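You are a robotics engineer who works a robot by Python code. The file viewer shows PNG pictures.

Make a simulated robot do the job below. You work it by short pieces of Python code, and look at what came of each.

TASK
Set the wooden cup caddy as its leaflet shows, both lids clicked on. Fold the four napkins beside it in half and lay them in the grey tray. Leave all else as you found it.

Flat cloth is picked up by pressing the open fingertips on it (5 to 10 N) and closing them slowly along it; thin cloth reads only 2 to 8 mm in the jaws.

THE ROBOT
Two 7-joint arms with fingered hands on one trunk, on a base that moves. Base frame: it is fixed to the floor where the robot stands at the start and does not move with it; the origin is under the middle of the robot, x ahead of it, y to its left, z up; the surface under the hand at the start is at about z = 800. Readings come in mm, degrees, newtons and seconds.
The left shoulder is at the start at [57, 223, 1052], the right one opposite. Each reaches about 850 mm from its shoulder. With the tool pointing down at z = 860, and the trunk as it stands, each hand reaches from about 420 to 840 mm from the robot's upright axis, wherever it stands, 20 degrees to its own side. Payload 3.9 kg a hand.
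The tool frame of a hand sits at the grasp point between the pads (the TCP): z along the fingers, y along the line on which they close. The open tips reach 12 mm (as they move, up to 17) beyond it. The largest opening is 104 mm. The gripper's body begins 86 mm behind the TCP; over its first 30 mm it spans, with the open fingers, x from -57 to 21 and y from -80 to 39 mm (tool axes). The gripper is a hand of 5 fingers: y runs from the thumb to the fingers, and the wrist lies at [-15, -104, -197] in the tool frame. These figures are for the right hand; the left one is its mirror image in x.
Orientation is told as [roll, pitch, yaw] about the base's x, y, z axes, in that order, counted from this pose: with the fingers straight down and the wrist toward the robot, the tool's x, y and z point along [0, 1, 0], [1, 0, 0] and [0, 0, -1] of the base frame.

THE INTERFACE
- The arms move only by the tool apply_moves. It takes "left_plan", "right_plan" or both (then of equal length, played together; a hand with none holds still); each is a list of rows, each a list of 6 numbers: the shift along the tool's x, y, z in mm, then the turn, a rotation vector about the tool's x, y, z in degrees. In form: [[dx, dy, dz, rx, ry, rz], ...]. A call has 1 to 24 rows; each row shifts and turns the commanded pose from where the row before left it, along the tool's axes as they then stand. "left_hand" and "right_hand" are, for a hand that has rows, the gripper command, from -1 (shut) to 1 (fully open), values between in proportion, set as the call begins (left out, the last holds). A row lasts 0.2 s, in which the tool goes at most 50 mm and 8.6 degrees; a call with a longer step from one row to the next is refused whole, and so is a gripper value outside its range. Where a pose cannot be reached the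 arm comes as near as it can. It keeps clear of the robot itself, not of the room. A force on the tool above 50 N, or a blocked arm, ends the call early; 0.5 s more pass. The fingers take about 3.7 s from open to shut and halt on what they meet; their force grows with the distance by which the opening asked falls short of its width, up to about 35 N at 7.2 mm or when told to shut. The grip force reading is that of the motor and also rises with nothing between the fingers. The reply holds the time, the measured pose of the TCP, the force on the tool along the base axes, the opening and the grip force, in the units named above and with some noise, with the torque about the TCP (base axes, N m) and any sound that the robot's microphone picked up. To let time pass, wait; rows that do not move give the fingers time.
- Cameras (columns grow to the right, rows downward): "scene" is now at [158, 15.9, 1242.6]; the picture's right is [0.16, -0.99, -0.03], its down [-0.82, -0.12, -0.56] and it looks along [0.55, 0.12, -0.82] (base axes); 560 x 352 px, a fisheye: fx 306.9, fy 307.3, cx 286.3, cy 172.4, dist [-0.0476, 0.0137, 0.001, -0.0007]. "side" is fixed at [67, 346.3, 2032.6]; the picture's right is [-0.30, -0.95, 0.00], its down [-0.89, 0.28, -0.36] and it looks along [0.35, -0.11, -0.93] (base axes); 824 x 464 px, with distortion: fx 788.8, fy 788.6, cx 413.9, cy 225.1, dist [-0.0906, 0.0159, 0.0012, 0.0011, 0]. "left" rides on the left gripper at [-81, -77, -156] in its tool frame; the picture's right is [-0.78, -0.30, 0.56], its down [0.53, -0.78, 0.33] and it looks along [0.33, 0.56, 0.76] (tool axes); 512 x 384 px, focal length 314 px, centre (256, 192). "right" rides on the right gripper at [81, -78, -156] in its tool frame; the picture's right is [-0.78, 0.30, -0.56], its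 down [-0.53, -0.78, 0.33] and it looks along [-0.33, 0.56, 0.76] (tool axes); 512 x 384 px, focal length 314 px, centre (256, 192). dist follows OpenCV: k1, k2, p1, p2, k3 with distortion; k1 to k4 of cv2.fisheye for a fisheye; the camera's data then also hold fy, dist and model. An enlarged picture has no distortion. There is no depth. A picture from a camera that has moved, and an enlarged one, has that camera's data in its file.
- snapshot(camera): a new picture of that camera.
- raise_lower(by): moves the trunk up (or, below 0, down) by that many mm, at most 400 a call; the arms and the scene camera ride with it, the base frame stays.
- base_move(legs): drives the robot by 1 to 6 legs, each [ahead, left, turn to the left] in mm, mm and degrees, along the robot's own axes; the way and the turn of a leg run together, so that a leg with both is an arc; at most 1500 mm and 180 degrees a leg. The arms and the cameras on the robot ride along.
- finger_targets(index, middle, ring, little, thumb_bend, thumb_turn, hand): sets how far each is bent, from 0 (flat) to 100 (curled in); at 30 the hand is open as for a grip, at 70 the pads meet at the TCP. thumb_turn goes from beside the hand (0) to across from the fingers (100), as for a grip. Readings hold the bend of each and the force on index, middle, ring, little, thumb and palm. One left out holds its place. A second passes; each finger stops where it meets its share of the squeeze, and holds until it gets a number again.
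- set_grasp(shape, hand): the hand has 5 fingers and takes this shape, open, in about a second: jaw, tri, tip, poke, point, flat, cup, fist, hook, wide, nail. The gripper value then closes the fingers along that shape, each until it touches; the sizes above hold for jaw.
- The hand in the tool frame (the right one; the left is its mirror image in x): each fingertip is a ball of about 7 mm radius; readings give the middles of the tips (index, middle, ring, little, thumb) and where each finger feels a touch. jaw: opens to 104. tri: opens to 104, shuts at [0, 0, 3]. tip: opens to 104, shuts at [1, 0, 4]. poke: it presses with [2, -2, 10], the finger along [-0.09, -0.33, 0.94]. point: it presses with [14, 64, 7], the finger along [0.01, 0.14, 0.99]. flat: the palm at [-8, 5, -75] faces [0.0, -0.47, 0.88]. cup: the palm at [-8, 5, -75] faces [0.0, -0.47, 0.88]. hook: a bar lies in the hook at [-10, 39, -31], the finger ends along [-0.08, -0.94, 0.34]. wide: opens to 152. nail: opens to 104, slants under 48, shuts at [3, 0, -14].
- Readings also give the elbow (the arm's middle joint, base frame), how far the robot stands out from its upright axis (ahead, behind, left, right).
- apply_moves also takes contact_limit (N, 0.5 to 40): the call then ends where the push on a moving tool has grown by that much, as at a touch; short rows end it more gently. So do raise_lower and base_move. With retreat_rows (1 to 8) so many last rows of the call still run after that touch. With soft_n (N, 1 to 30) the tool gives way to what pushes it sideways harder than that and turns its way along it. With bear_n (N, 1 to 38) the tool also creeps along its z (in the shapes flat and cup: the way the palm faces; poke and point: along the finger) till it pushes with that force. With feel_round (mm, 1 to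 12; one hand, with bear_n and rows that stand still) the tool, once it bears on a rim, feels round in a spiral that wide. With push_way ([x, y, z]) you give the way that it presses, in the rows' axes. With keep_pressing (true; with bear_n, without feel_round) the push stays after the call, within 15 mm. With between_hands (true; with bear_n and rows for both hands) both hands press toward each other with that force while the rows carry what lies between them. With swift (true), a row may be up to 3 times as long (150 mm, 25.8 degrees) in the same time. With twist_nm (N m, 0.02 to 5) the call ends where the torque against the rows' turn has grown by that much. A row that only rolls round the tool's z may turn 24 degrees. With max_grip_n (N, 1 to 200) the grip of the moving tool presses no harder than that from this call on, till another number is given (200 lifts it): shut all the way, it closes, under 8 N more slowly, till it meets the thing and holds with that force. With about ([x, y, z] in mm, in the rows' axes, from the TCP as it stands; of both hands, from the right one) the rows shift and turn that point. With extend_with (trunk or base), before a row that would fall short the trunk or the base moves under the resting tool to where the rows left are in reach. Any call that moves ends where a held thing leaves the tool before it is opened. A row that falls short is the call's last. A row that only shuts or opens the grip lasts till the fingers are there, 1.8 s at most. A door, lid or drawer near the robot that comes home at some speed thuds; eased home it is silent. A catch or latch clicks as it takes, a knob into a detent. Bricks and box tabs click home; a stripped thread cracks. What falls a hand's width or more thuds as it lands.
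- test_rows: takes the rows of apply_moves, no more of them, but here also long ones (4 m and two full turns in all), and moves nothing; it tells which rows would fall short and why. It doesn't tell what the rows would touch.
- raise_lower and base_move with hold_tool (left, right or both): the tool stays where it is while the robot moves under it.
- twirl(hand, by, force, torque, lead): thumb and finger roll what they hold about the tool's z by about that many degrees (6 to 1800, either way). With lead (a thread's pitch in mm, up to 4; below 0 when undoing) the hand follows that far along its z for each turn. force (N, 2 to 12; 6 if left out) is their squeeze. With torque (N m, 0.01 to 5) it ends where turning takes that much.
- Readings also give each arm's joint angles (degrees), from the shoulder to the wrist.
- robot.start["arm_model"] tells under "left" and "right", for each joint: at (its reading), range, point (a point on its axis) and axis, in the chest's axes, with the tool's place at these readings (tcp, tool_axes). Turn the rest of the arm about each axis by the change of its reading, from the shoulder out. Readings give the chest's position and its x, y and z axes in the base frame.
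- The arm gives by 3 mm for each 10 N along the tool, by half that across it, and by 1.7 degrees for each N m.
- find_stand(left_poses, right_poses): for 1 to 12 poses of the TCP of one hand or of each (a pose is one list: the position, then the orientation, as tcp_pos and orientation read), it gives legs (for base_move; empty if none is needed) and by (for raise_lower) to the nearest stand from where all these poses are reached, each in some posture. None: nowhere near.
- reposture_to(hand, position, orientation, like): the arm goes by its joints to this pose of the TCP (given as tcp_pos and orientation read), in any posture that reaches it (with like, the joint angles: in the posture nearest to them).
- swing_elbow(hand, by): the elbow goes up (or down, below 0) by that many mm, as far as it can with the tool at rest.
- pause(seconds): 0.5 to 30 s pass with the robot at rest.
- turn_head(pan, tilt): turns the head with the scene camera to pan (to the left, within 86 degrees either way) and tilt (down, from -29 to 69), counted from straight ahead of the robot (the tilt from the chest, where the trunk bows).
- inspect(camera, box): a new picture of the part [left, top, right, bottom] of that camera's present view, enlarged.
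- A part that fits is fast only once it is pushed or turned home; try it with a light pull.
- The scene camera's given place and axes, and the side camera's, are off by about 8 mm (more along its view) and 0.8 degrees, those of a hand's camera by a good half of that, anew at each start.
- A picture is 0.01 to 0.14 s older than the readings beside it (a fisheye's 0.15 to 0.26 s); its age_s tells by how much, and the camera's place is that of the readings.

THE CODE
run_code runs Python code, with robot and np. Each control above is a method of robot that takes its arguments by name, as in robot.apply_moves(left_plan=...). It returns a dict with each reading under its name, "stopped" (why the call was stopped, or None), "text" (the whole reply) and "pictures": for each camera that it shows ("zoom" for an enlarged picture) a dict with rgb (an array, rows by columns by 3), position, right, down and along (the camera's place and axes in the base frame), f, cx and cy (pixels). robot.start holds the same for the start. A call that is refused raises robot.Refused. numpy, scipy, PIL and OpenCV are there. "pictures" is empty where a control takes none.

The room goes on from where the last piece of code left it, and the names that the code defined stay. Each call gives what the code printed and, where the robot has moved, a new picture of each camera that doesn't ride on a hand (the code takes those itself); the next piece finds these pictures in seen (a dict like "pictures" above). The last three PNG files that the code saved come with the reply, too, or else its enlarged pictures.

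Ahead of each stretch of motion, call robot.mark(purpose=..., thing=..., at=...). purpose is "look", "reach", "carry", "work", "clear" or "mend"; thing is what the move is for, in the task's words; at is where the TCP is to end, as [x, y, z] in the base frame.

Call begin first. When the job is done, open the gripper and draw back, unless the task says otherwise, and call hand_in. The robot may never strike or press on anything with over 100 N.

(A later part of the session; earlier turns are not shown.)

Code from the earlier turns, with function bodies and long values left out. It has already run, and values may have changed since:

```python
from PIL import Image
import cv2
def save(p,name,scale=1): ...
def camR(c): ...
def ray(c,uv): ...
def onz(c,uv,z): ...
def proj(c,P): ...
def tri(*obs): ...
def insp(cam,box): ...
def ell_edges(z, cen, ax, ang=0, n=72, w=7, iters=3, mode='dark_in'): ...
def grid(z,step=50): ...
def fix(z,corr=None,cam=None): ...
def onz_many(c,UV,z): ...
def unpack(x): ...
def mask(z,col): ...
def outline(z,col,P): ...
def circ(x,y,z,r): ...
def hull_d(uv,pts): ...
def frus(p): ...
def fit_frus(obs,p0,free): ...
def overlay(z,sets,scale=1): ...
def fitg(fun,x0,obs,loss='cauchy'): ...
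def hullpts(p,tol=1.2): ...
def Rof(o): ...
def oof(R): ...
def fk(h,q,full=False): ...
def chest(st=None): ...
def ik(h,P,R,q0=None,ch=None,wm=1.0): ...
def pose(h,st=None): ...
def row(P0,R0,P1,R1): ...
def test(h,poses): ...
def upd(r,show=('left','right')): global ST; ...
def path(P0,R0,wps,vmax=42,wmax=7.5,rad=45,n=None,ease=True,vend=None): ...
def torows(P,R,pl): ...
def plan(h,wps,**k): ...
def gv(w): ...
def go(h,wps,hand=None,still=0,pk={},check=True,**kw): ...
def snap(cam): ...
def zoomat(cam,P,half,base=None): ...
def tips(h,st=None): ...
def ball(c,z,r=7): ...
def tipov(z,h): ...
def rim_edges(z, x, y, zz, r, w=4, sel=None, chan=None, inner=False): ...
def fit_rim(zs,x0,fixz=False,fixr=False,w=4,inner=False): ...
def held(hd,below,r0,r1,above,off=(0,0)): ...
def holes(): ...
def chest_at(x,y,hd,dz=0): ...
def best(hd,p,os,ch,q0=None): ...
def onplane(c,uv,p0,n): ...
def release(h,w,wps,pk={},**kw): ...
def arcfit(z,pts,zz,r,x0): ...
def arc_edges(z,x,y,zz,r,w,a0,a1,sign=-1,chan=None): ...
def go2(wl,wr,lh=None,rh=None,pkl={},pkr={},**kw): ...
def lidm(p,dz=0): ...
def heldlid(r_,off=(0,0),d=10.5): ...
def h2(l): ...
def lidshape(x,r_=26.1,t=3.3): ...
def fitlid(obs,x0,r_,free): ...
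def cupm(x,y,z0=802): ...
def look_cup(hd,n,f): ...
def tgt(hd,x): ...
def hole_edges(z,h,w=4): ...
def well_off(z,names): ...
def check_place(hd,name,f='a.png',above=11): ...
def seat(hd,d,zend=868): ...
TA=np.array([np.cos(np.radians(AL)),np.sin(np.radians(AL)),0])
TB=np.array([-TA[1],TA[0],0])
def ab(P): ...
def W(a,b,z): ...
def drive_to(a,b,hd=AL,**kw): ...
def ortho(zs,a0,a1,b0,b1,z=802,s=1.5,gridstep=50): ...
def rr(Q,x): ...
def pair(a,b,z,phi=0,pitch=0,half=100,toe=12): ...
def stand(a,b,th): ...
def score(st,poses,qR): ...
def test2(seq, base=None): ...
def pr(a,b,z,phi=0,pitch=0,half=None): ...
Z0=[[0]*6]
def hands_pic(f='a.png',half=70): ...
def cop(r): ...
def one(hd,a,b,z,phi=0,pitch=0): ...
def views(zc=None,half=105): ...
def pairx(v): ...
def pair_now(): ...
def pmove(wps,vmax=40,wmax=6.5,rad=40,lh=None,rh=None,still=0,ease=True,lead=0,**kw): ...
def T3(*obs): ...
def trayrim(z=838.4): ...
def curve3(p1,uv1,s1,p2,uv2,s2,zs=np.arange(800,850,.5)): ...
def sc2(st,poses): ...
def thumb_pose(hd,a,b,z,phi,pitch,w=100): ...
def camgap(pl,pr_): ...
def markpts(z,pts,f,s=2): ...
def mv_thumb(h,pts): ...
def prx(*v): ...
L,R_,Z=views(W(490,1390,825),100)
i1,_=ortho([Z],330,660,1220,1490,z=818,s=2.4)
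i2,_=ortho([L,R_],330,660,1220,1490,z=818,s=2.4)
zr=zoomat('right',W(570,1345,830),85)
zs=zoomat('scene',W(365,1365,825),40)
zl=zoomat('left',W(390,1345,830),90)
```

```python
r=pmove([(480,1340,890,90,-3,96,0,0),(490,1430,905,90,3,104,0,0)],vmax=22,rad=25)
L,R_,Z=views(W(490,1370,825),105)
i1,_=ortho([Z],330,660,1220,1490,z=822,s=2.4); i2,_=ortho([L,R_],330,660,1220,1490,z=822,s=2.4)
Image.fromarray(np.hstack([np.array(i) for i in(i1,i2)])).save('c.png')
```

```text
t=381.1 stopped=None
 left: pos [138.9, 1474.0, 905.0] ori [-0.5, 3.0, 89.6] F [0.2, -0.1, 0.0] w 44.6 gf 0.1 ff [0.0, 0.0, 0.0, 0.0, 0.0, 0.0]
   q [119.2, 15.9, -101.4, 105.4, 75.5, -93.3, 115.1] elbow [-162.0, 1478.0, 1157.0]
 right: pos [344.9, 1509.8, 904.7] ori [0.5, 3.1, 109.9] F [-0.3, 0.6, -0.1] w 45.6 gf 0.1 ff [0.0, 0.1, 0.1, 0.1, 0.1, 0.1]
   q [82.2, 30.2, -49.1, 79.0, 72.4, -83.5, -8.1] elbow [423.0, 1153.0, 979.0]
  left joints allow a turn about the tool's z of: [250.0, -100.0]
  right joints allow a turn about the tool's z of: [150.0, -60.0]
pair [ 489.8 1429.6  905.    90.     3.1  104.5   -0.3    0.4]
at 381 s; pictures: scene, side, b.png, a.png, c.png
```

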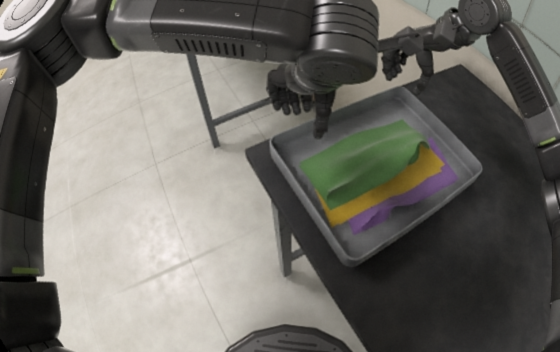

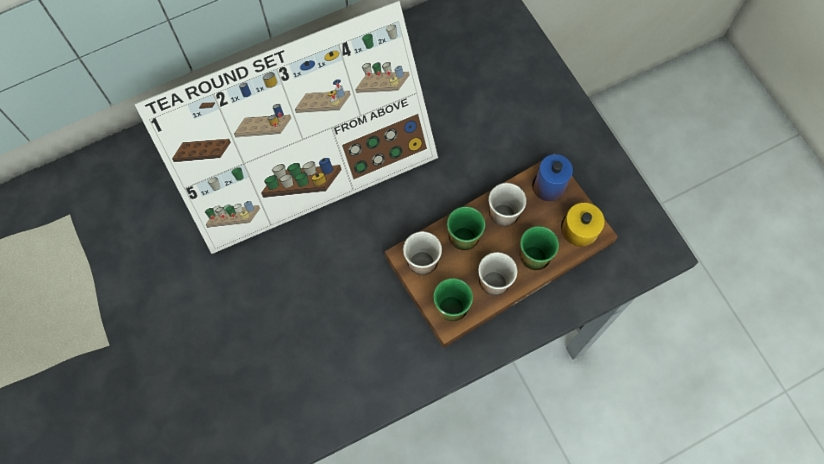

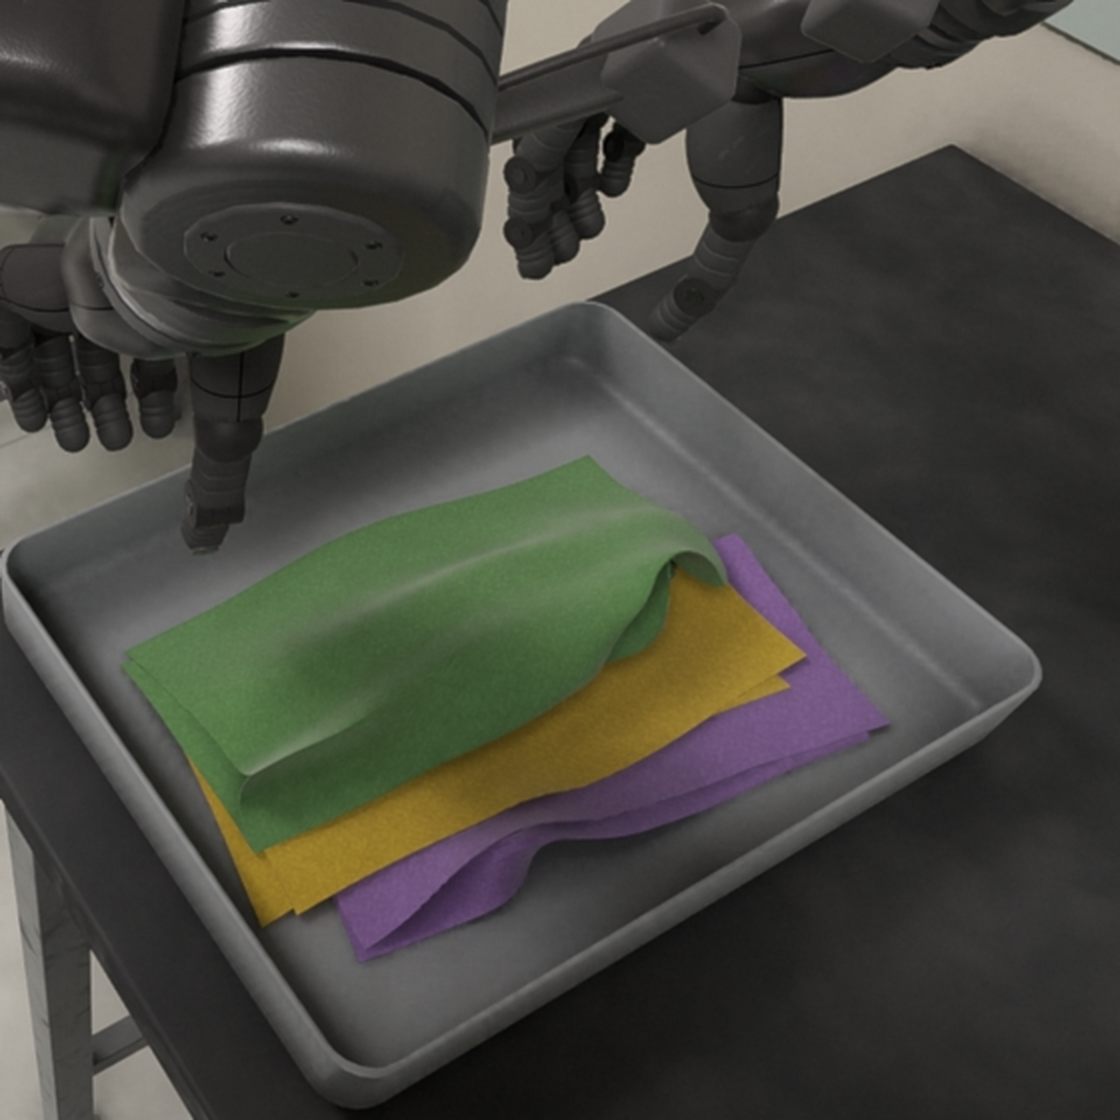

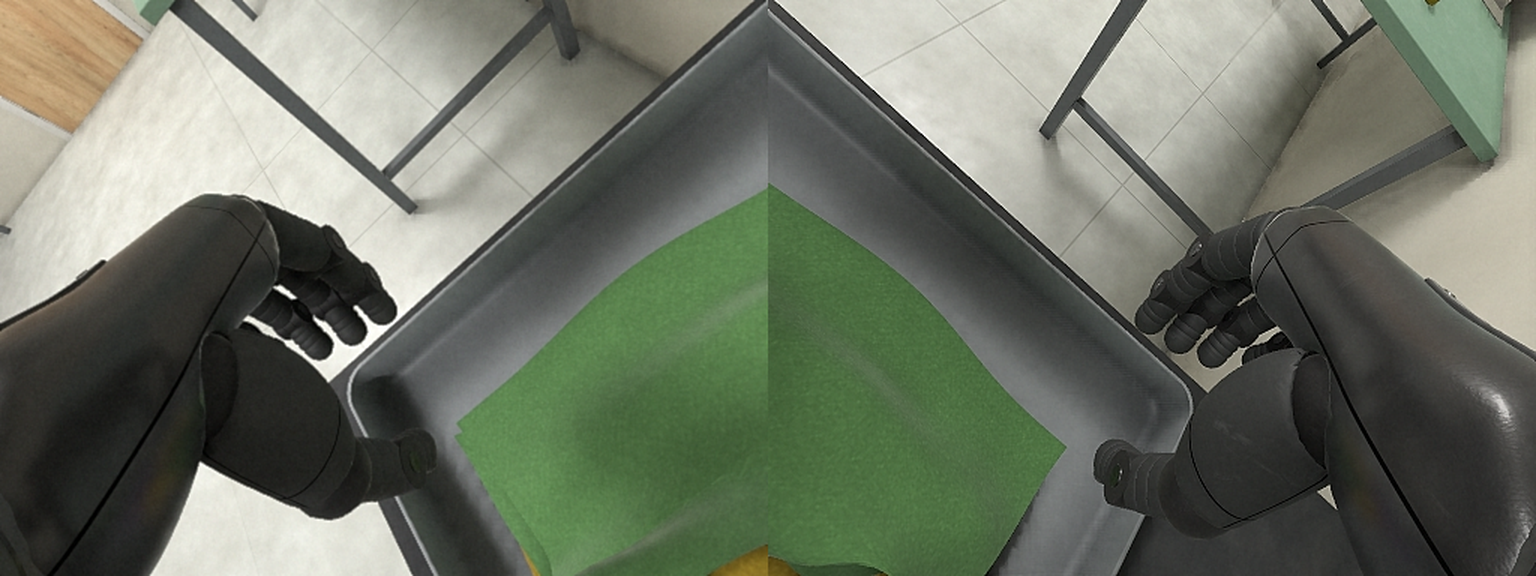

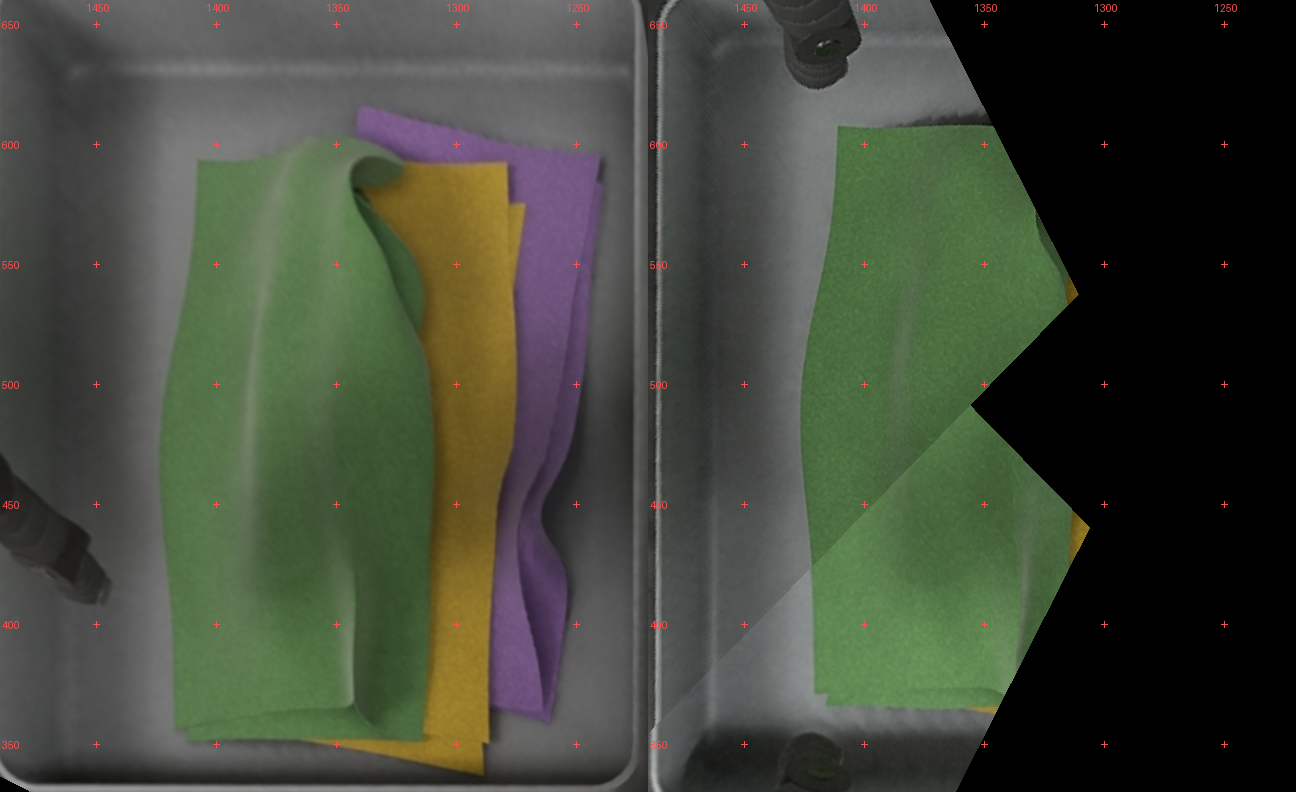

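```python
def finger_pose(hd,a,b,z,phi,pitch,w=100):
    _,Rm=one(hd,a,b,z,phi,pitch); sx=1 if hd=='right' else -1
    off=np.array([6*sx,w/2+7,3]); return (W(a,b,z)-Rm@off,Rm)
print(T3((Z,(589,457),2),(R_,(1066-768,447),1.5)), T3((Z,(128,651),2),(L,(458,423),1.5)), T3((Z,(124,666),2),(L,(455,436),1.5)))
w=[finger_pose('right',584,1403,860,86,14,96),finger_pose('right',584,1403,816,86,14,96)]
w2=finger_pose('right',530,1408,813,86,14,96)
wl=[one('left',365,1440,925,90,3)]
print(camgap(wl[0],w[1]),camgap(wl[0],w2))
print(test('right',w+[w2]))
```

```text
(array([ 614., 1418.,  800.]), array([1.6, 1.6])) (array([ 365., 1427.,  803.]), array([1.2, 1.2])) (array([ 360., 1422.,  803.]), array([0.6, 0.6]))
(array([ 431., 1358., 1085.]), array([ 526., 1306., 1005.]), np.float64(135.0)) (array([ 431., 1358., 1085.]), array([ 472., 1311., 1002.]), np.float64(104.0))
every row is in reach
right fingertips at the last pose, as now bent (base frame): [[291.0, 1453.0, 818.0], [308.0, 1458.0, 817.0], [323.0, 1463.0, 820.0], [338.0, 1472.0, 831.0], [313.0, 1398.0, 833.0]]
at 381 s; pictures: scene, side
```

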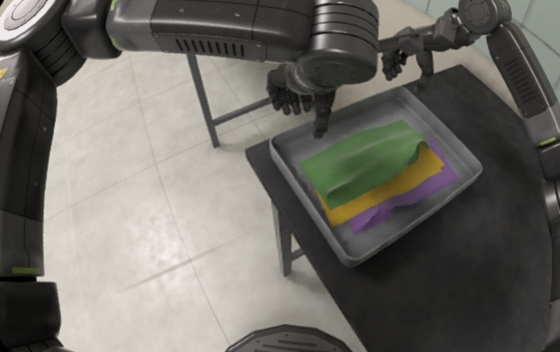

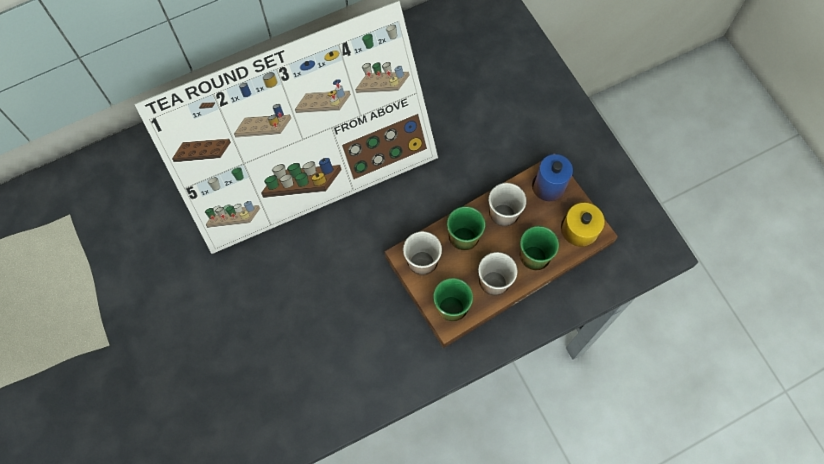

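```python
wl=[thumb_pose('left',385,1413,875,90,-15,96),thumb_pose('left',385,1413,845,90,-25,96),thumb_pose('left',385,1413,815,90,-25,96)]
wr=[finger_pose('right',586,1407,875,88,12,96),finger_pose('right',586,1407,845,88,15,96),finger_pose('right',586,1407,815,88,15,96)]
print(camgap(wl[-1],wr[-1]),camgap(wl[-1],finger_pose('right',522,1410,813,88,15,96)))
robot.mark(purpose='mend',thing='green napkin',at=[float(x) for x in wr[-1][0]])
go2(wl,wr,lh=gv(100),rh=gv(100),pkl=dict(vmax=12,rad=12),pkr=dict(vmax=12,rad=12))
for h in('left','right'): print([ (ab(t).round().tolist(),float(t[2].round(1))) for t in tips(h)])
L,R_,Z=views(W(490,1370,825),105)
```

```text
(array([ 461., 1315.,  943.]), array([ 532., 1311., 1006.]), np.float64(95.0)) (array([ 461., 1315.,  943.]), array([ 468., 1314., 1004.]), np.float64(61.0))
t=384.4 stopped=None
 left: pos [142.7, 1507.6, 840.2] ori [4.4, -24.5, 88.9] F [0.3, 0.5, 0.2] w 97.7 gf 0.1 ff [0.1, 0.1, 0.1, 0.0, 0.0, 0.0]
   q [114.1, 2.8, -118.8, 105.7, 52.0, -102.4, 130.6] elbow [-91.0, 1459.0, 1129.0]
 right: pos [362.4, 1436.7, 831.5] ori [2.9, 14.7, 108.0] F [-0.4, 0.6, 0.4] w 93.8 gf 0.1 ff [0.1, 0.1, 0.0, 0.0, 0.1, 0.0]
   q [75.1, 37.7, -52.7, 86.6, 73.1, -87.4, -4.3] elbow [440.0, 1109.0, 956.0]
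  left joints allow a turn about the tool's z of: [100.0, -60.0]
  right joints allow a turn about the tool's z of: [160.0, -80.0]
[([410.0, 1513.0], 859.3), ([394.0, 1516.0], 861.1), ([377.0, 1518.0], 865.2), ([362.0, 1511.0], 883.3), ([384.0, 1412.0], 814.9)]
[([585.0, 1408.0], 814.3), ([603.0, 1409.0], 812.1), ([619.0, 1413.0], 816.2), ([635.0, 1419.0], 832.1), ([608.0, 1299.0], 844.3)]
at 385 s; pictures: scene, side, b.png, a.png
```

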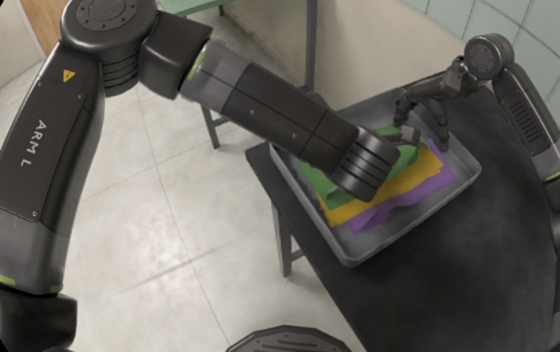

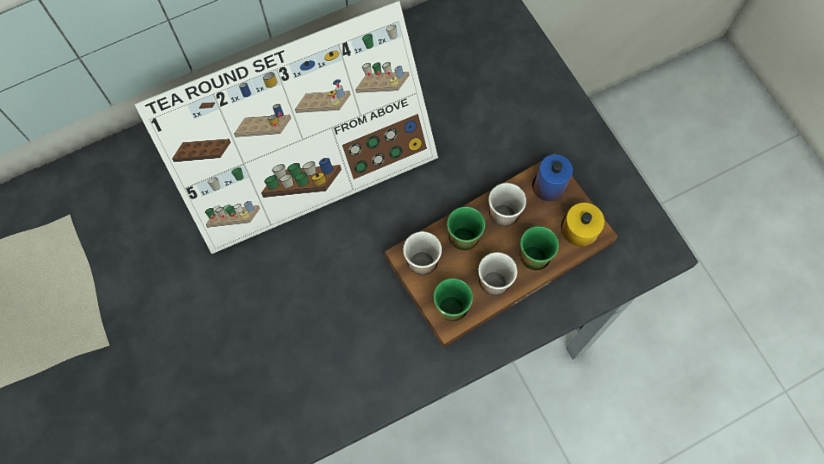

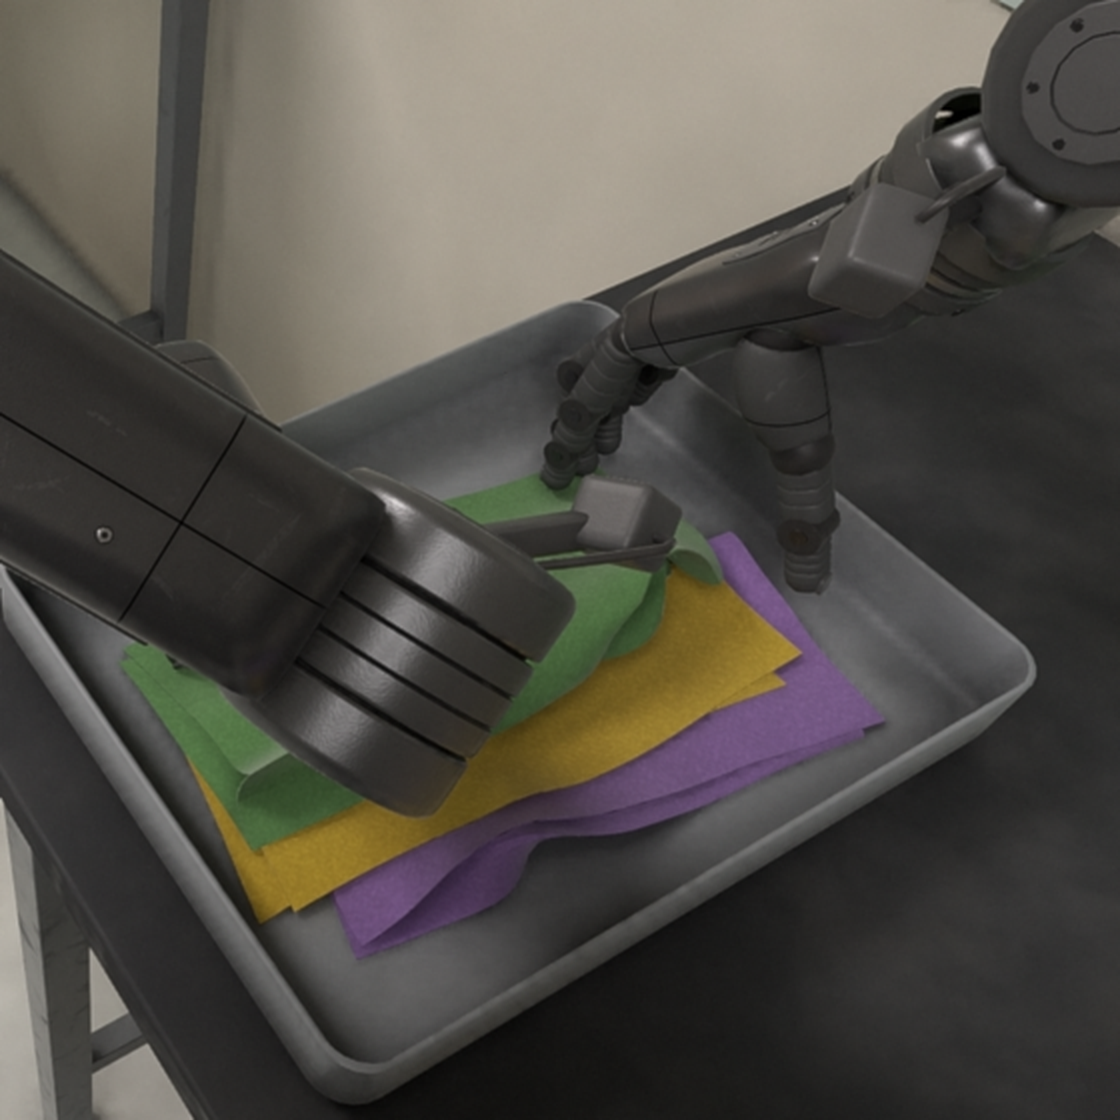

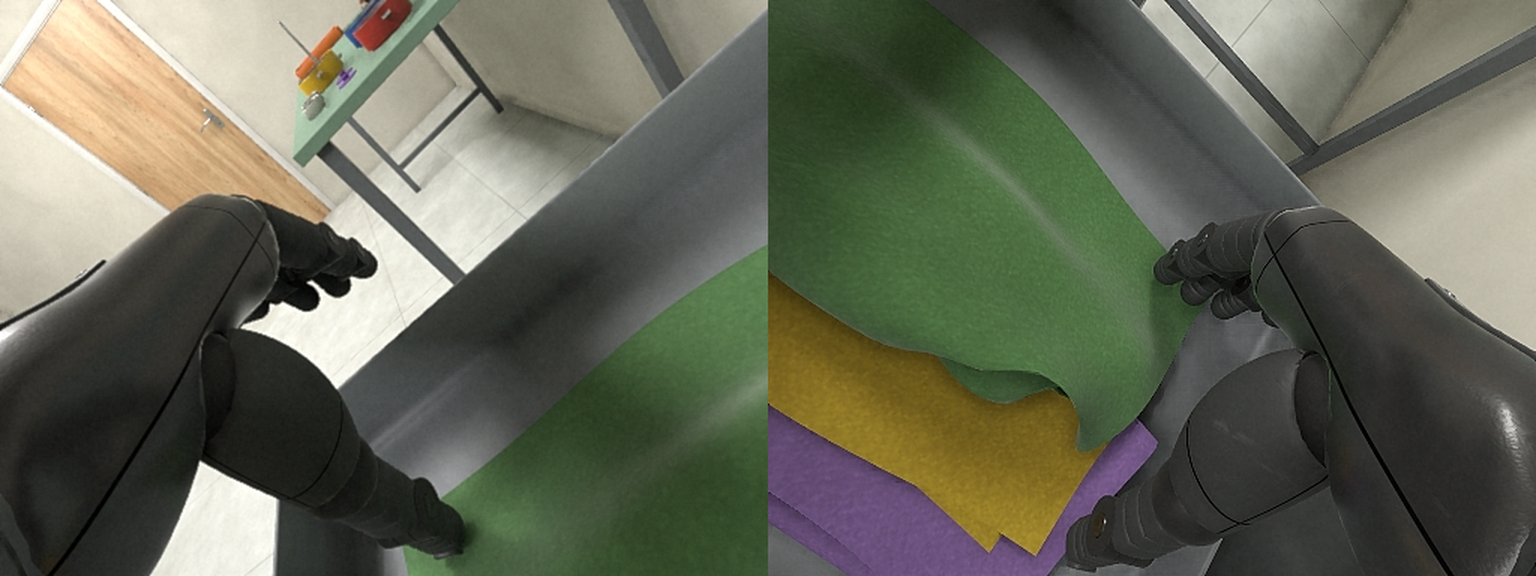

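```python
r=upd(robot.apply_moves(left_plan=Z0*4,bear_n=5,keep_pressing=True),('left',))
dr=pose('right')[1].T@(-TA*7+TB*0.3)
r=upd(robot.apply_moves(right_plan=Z0*2+[[*map(float,dr),0,0,0]]*8,bear_n=2.5))
for h in('left','right'): print([ (ab(t).round().tolist(),float(t[2].round(1))) for t in tips(h)])
L,R_,Z=views(W(540,1380,825),75)
zr=zoomat('right',W(570,1380,815),110); save(zr,'c.png',2)
```

```text
t=386.9 stopped=None
 left: pos [143.3, 1509.5, 838.4] ori [4.6, -24.2, 88.9] F [0.2, 0.2, 3.7] w 98.6 gf 0.2 ff [0.0, 0.0, 0.0, 0.1, 0.1, 0.1]
   q [113.8, 2.9, -118.8, 105.0, 51.9, -102.0, 130.1] elbow [-91.0, 1460.0, 1128.0]
  left_mean force: [0.77, 0.18, 3.88]
  left_still pressing with: 5
  right_mean force: [-0.23, 0.26, 1.15]
  left joints allow a turn about the tool's z of: [100.0, -60.0]
t=389.4 stopped=None
 left: pos [143.0, 1510.7, 838.0] ori [4.6, -24.3, 88.9] F [0.9, 1.2, 5.1] w 98.6 gf 0.1 ff [0.1, 0.0, 0.1, 0.0, 0.0, 0.0]
   q [113.7, 3.0, -119.0, 105.0, 51.7, -102.0, 130.1] elbow [-92.0, 1460.0, 1127.0]
 right: pos [307.4, 1430.5, 831.3] ori [2.6, 14.5, 107.7] F [2.0, 0.6, 3.3] w 94.1 gf 0.1 ff [0.0, 0.0, 0.0, 0.0, 0.0, 0.0]
   q [73.7, 35.7, -53.8, 95.2, 70.3, -88.5, 5.5] elbow [433.0, 1116.0, 947.0]
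  left_still pressing with: 5
  right joints allow a turn about the tool's z of: [170.0, -90.0]
[([411.0, 1516.0], 856.9), ([394.0, 1519.0], 858.8), ([378.0, 1521.0], 862.9), ([363.0, 1514.0], 881.0), ([385.0, 1412.0], 812.1)]
[([531.0, 1411.0], 814.3), ([548.0, 1413.0], 812.1), ([564.0, 1416.0], 816.4), ([580.0, 1422.0], 832.4), ([552.0, 1302.0], 843.9)]
at 390 s; pictures: scene, side, b.png, a.png, c.png
```

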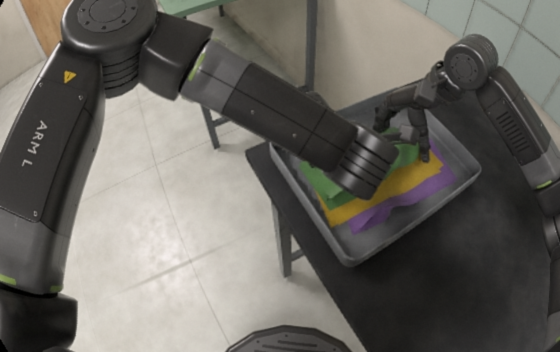

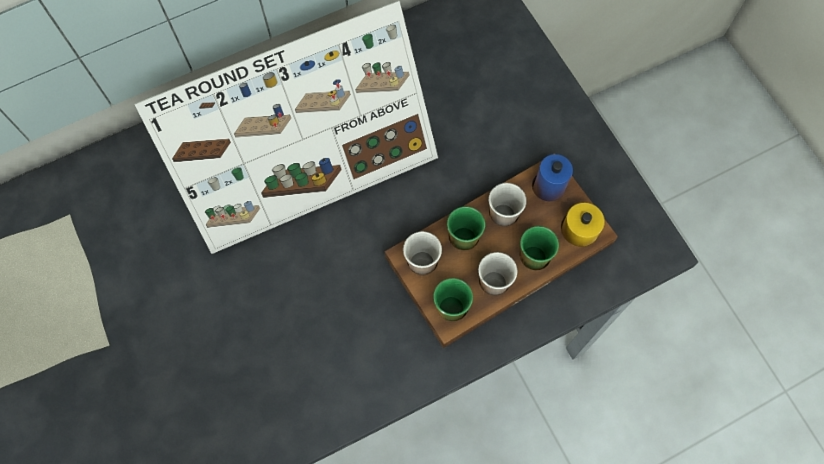

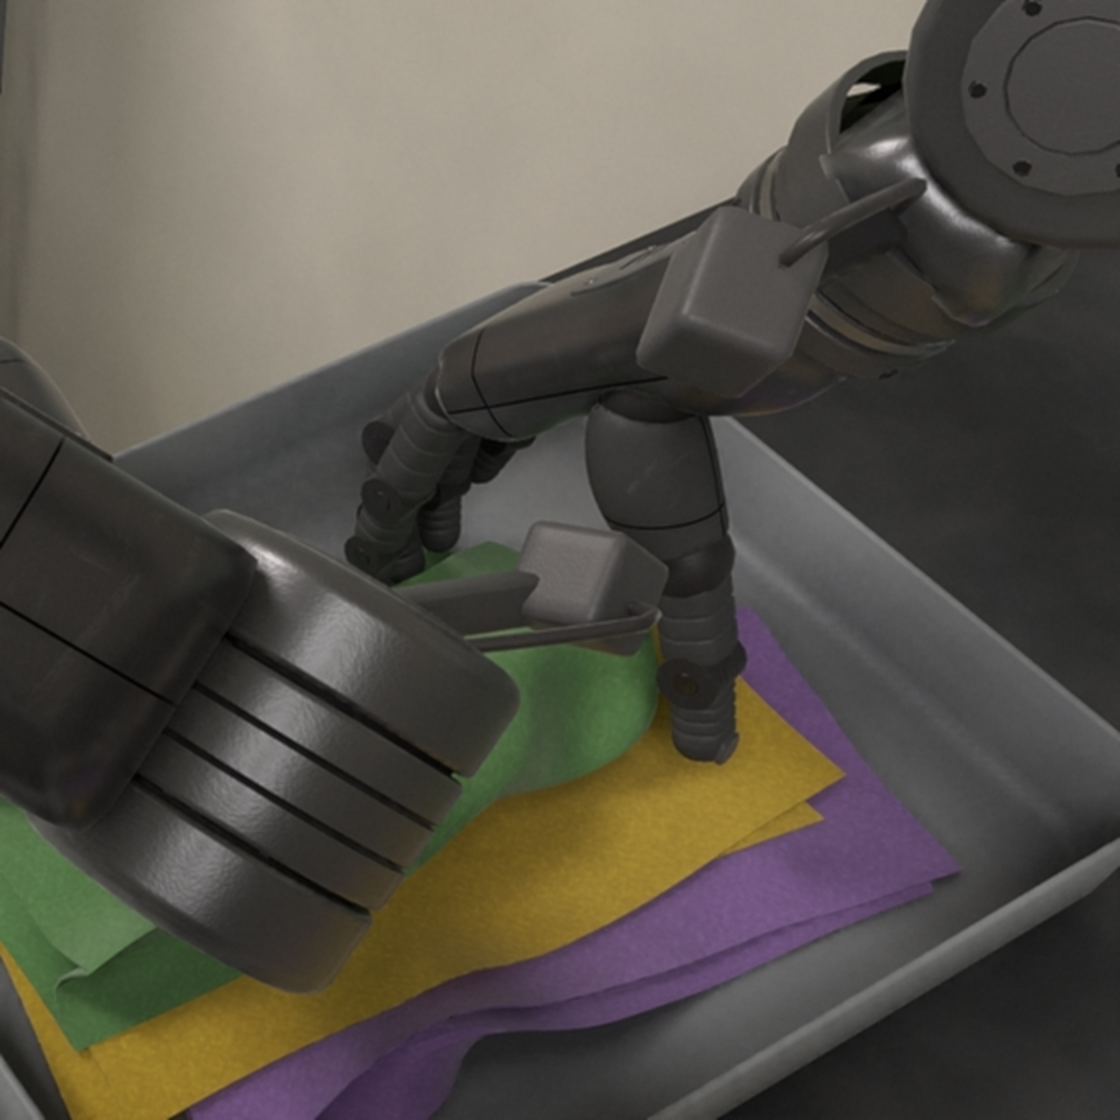

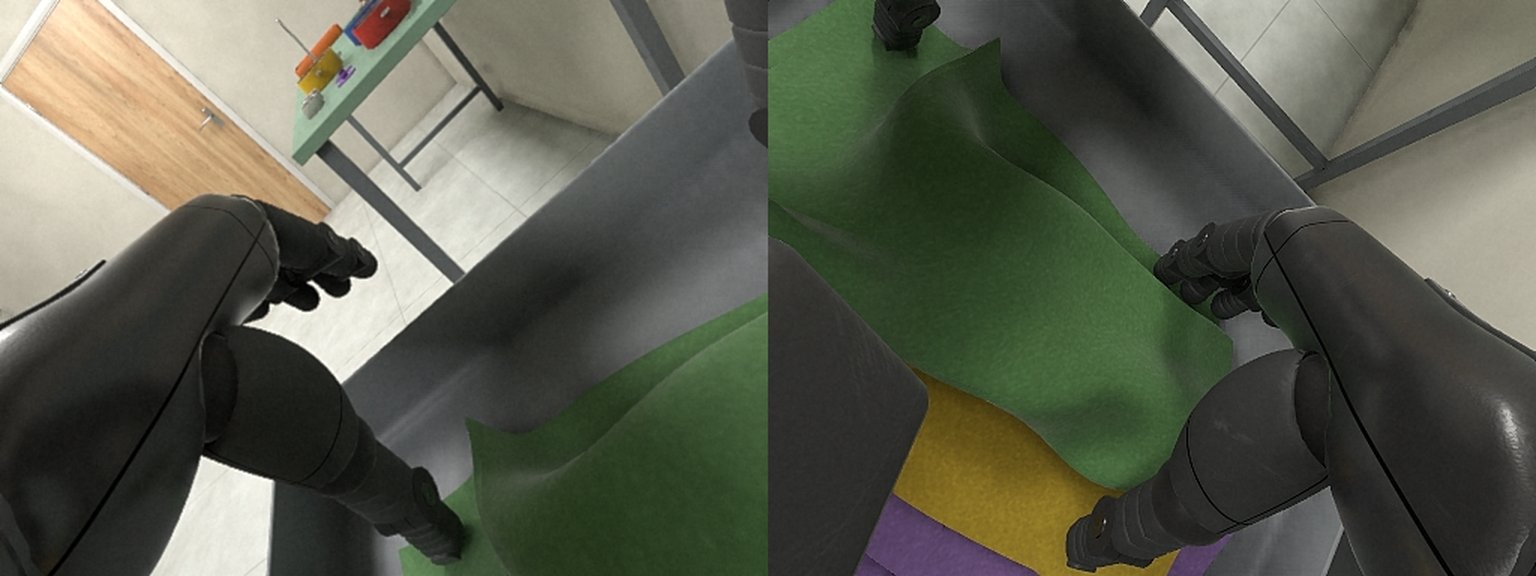

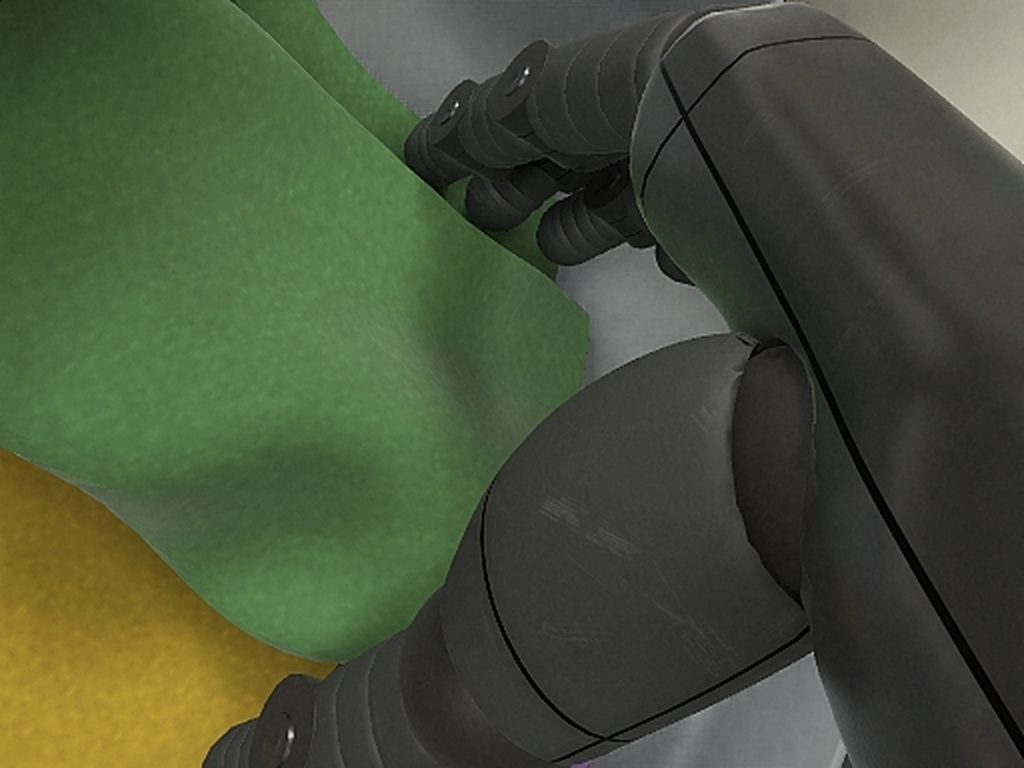

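```python
zl=zoomat('left',W(425,1418,825),60); save(zl,'a.png',2)
zr2=zoomat('right',W(425,1418,825),60); save(zr2,'b.png',2)
i1,_=ortho([Z],330,660,1260,1490,z=815,s=2.6); i2,_=ortho([R_],330,660,1260,1490,z=815,s=2.6)
Image.fromarray(np.hstack([np.array(i) for i in(i1,i2)])).save('c.png')
```

```text
at 390 s; pictures: a.png, b.png, c.png
```

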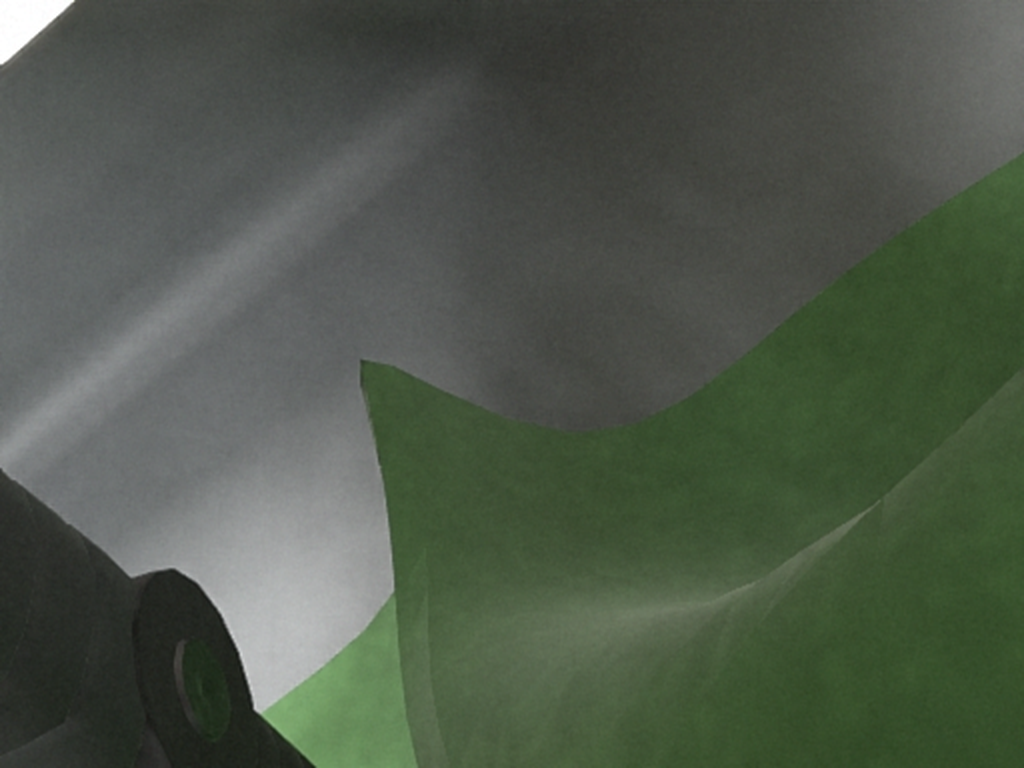

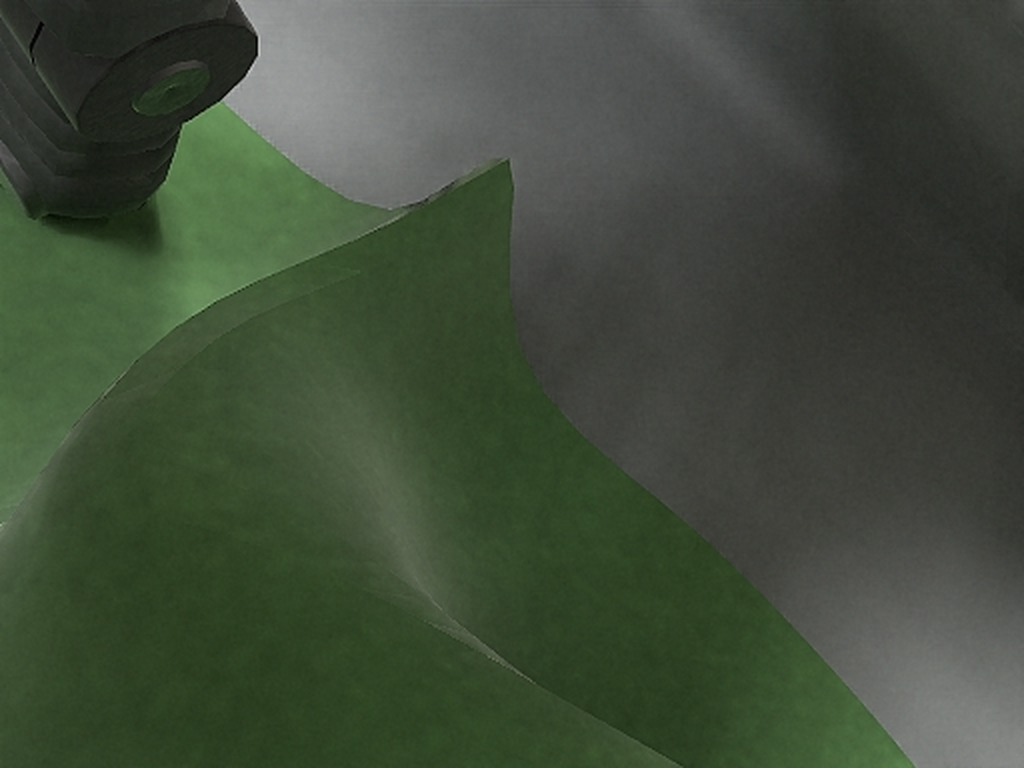

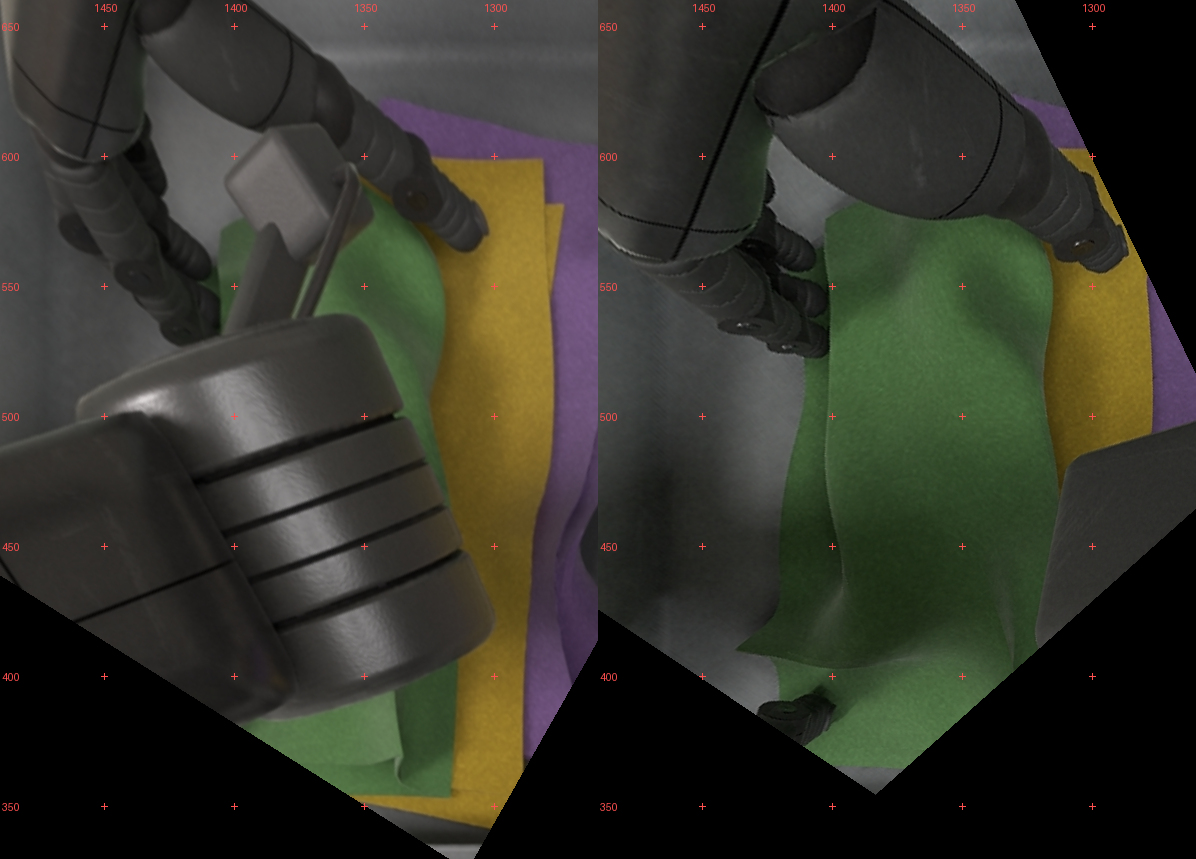

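```python
print('nose',T3((Z,(490,543),2),(zr,(590,316),2)))
print('ruck tip',T3((zl,(362,360),2),(zr2,(510,158),2)))
print('crease',T3((zl,(720,600),2),(zr2,(425,590),2)))
# dense stereo of the top surface from the two hand cameras
def hmap(p1,p2,a0,a1,b0,b1,zs=np.arange(803,862,1.5),s=2,win=21):
    sc=[]
    for z in zs:
        A=ortho([p1],a0,a1,b0,b1,z=z,s=s)[1].astype(np.float32)[...,1]; B=ortho([p2],a0,a1,b0,b1,z=z,s=s)[1].astype(np.float32)[...,1]
        hp=lambda I: cv2.GaussianBlur(I,(0,0),1.0)-cv2.GaussianBlur(I,(0,0),3.5)
        ok=(A>0)&(B>0); A,B=np.clip(hp(A),-1.5,1.5),np.clip(hp(B),-1.5,1.5); bl=lambda I: cv2.blur(I,(win,win))
        sc.append(bl(A*B*ok)/np.sqrt(bl(A*A)*bl(B*B)+1e-6))
    sc=np.array(sc); return zs[sc.argmax(0)],sc.max(0)
pl=zoomat('left',W(470,1385,830),140); pr2=zoomat('right',W(470,1385,830),140)
H,C=hmap(pl,pr2,400,540,1330,1430)
for a in range(530,400,-15): print(a,' '.join('%4s'%(int(H[int((540-a)*2),int((1430-b)*2)]) if C[int((540-a)*2),int((1430-b)*2)]>0.45 else '.') for b in range(1425,1330,-7)))
print('   ',' '.join('%4d'%b for b in range(1425,1330,-7)))
```

```text
nose (array([ 585., 1411.,  799.]), array([1.4, 1.4]))
ruck tip (array([ 412., 1434.,  820.]), array([0.1, 0.1]))
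crease (array([ 436., 1386.,  837.]), array([2.3, 2.3]))
530    .    .    .    .    .    .    .    .    .    .    .    .    .    .
515  824  827  846    .    .    .    .    .    .    .    .    .    .    .
500  819    .    .    .    .    .    .    .    .    .    .    .    .    .
485  815    .    .  821  822    .    .    .    .    .    .    .    .    .
470  839    .    .    .  827  828  833  833    .    .    .    .    .    .
455    .    .    .    .  831  833  834  837  837  837    .    .    .    .
440    .    .    .    .  828  831  834  861  840    .    .    .    .    .
425  804  806  815  819  822    .    .    .    .    .    .    .    .    .
410  821  822  822  827  828  830  830    .    .    .    .    .    .    .
    1425 1418 1411 1404 1397 1390 1383 1376 1369 1362 1355 1348 1341 1334
at 390 s; pictures: 876_zoom.png, 878_zoom.png
```

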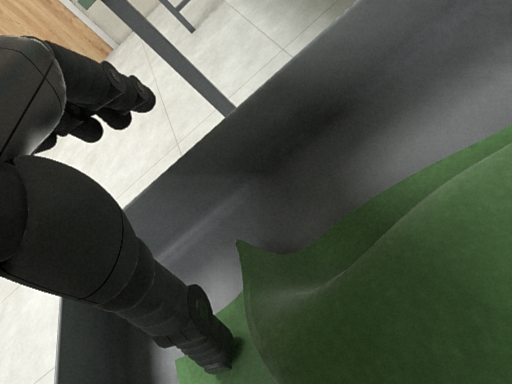

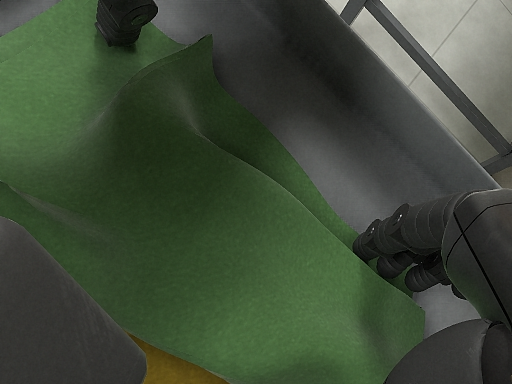

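```python
for h in('left','right'): print([ (ab(t).round().tolist(),float(t[2].round(1))) for t in tips(h)])
zs=zoomat('scene',W(565,1385,815),32); save(zs,'b.png',2)
zr=zoomat('right',W(560,1400,812),55); save(zr,'a.png',2)
```

```text
[([411.0, 1516.0], 856.9), ([394.0, 1519.0], 858.8), ([378.0, 1521.0], 862.9), ([363.0, 1514.0], 881.0), ([385.0, 1412.0], 812.1)]
[([531.0, 1411.0], 814.3), ([548.0, 1413.0], 812.1), ([564.0, 1416.0], 816.4), ([580.0, 1422.0], 832.4), ([552.0, 1302.0], 843.9)]
at 390 s; pictures: b.png, a.png
```

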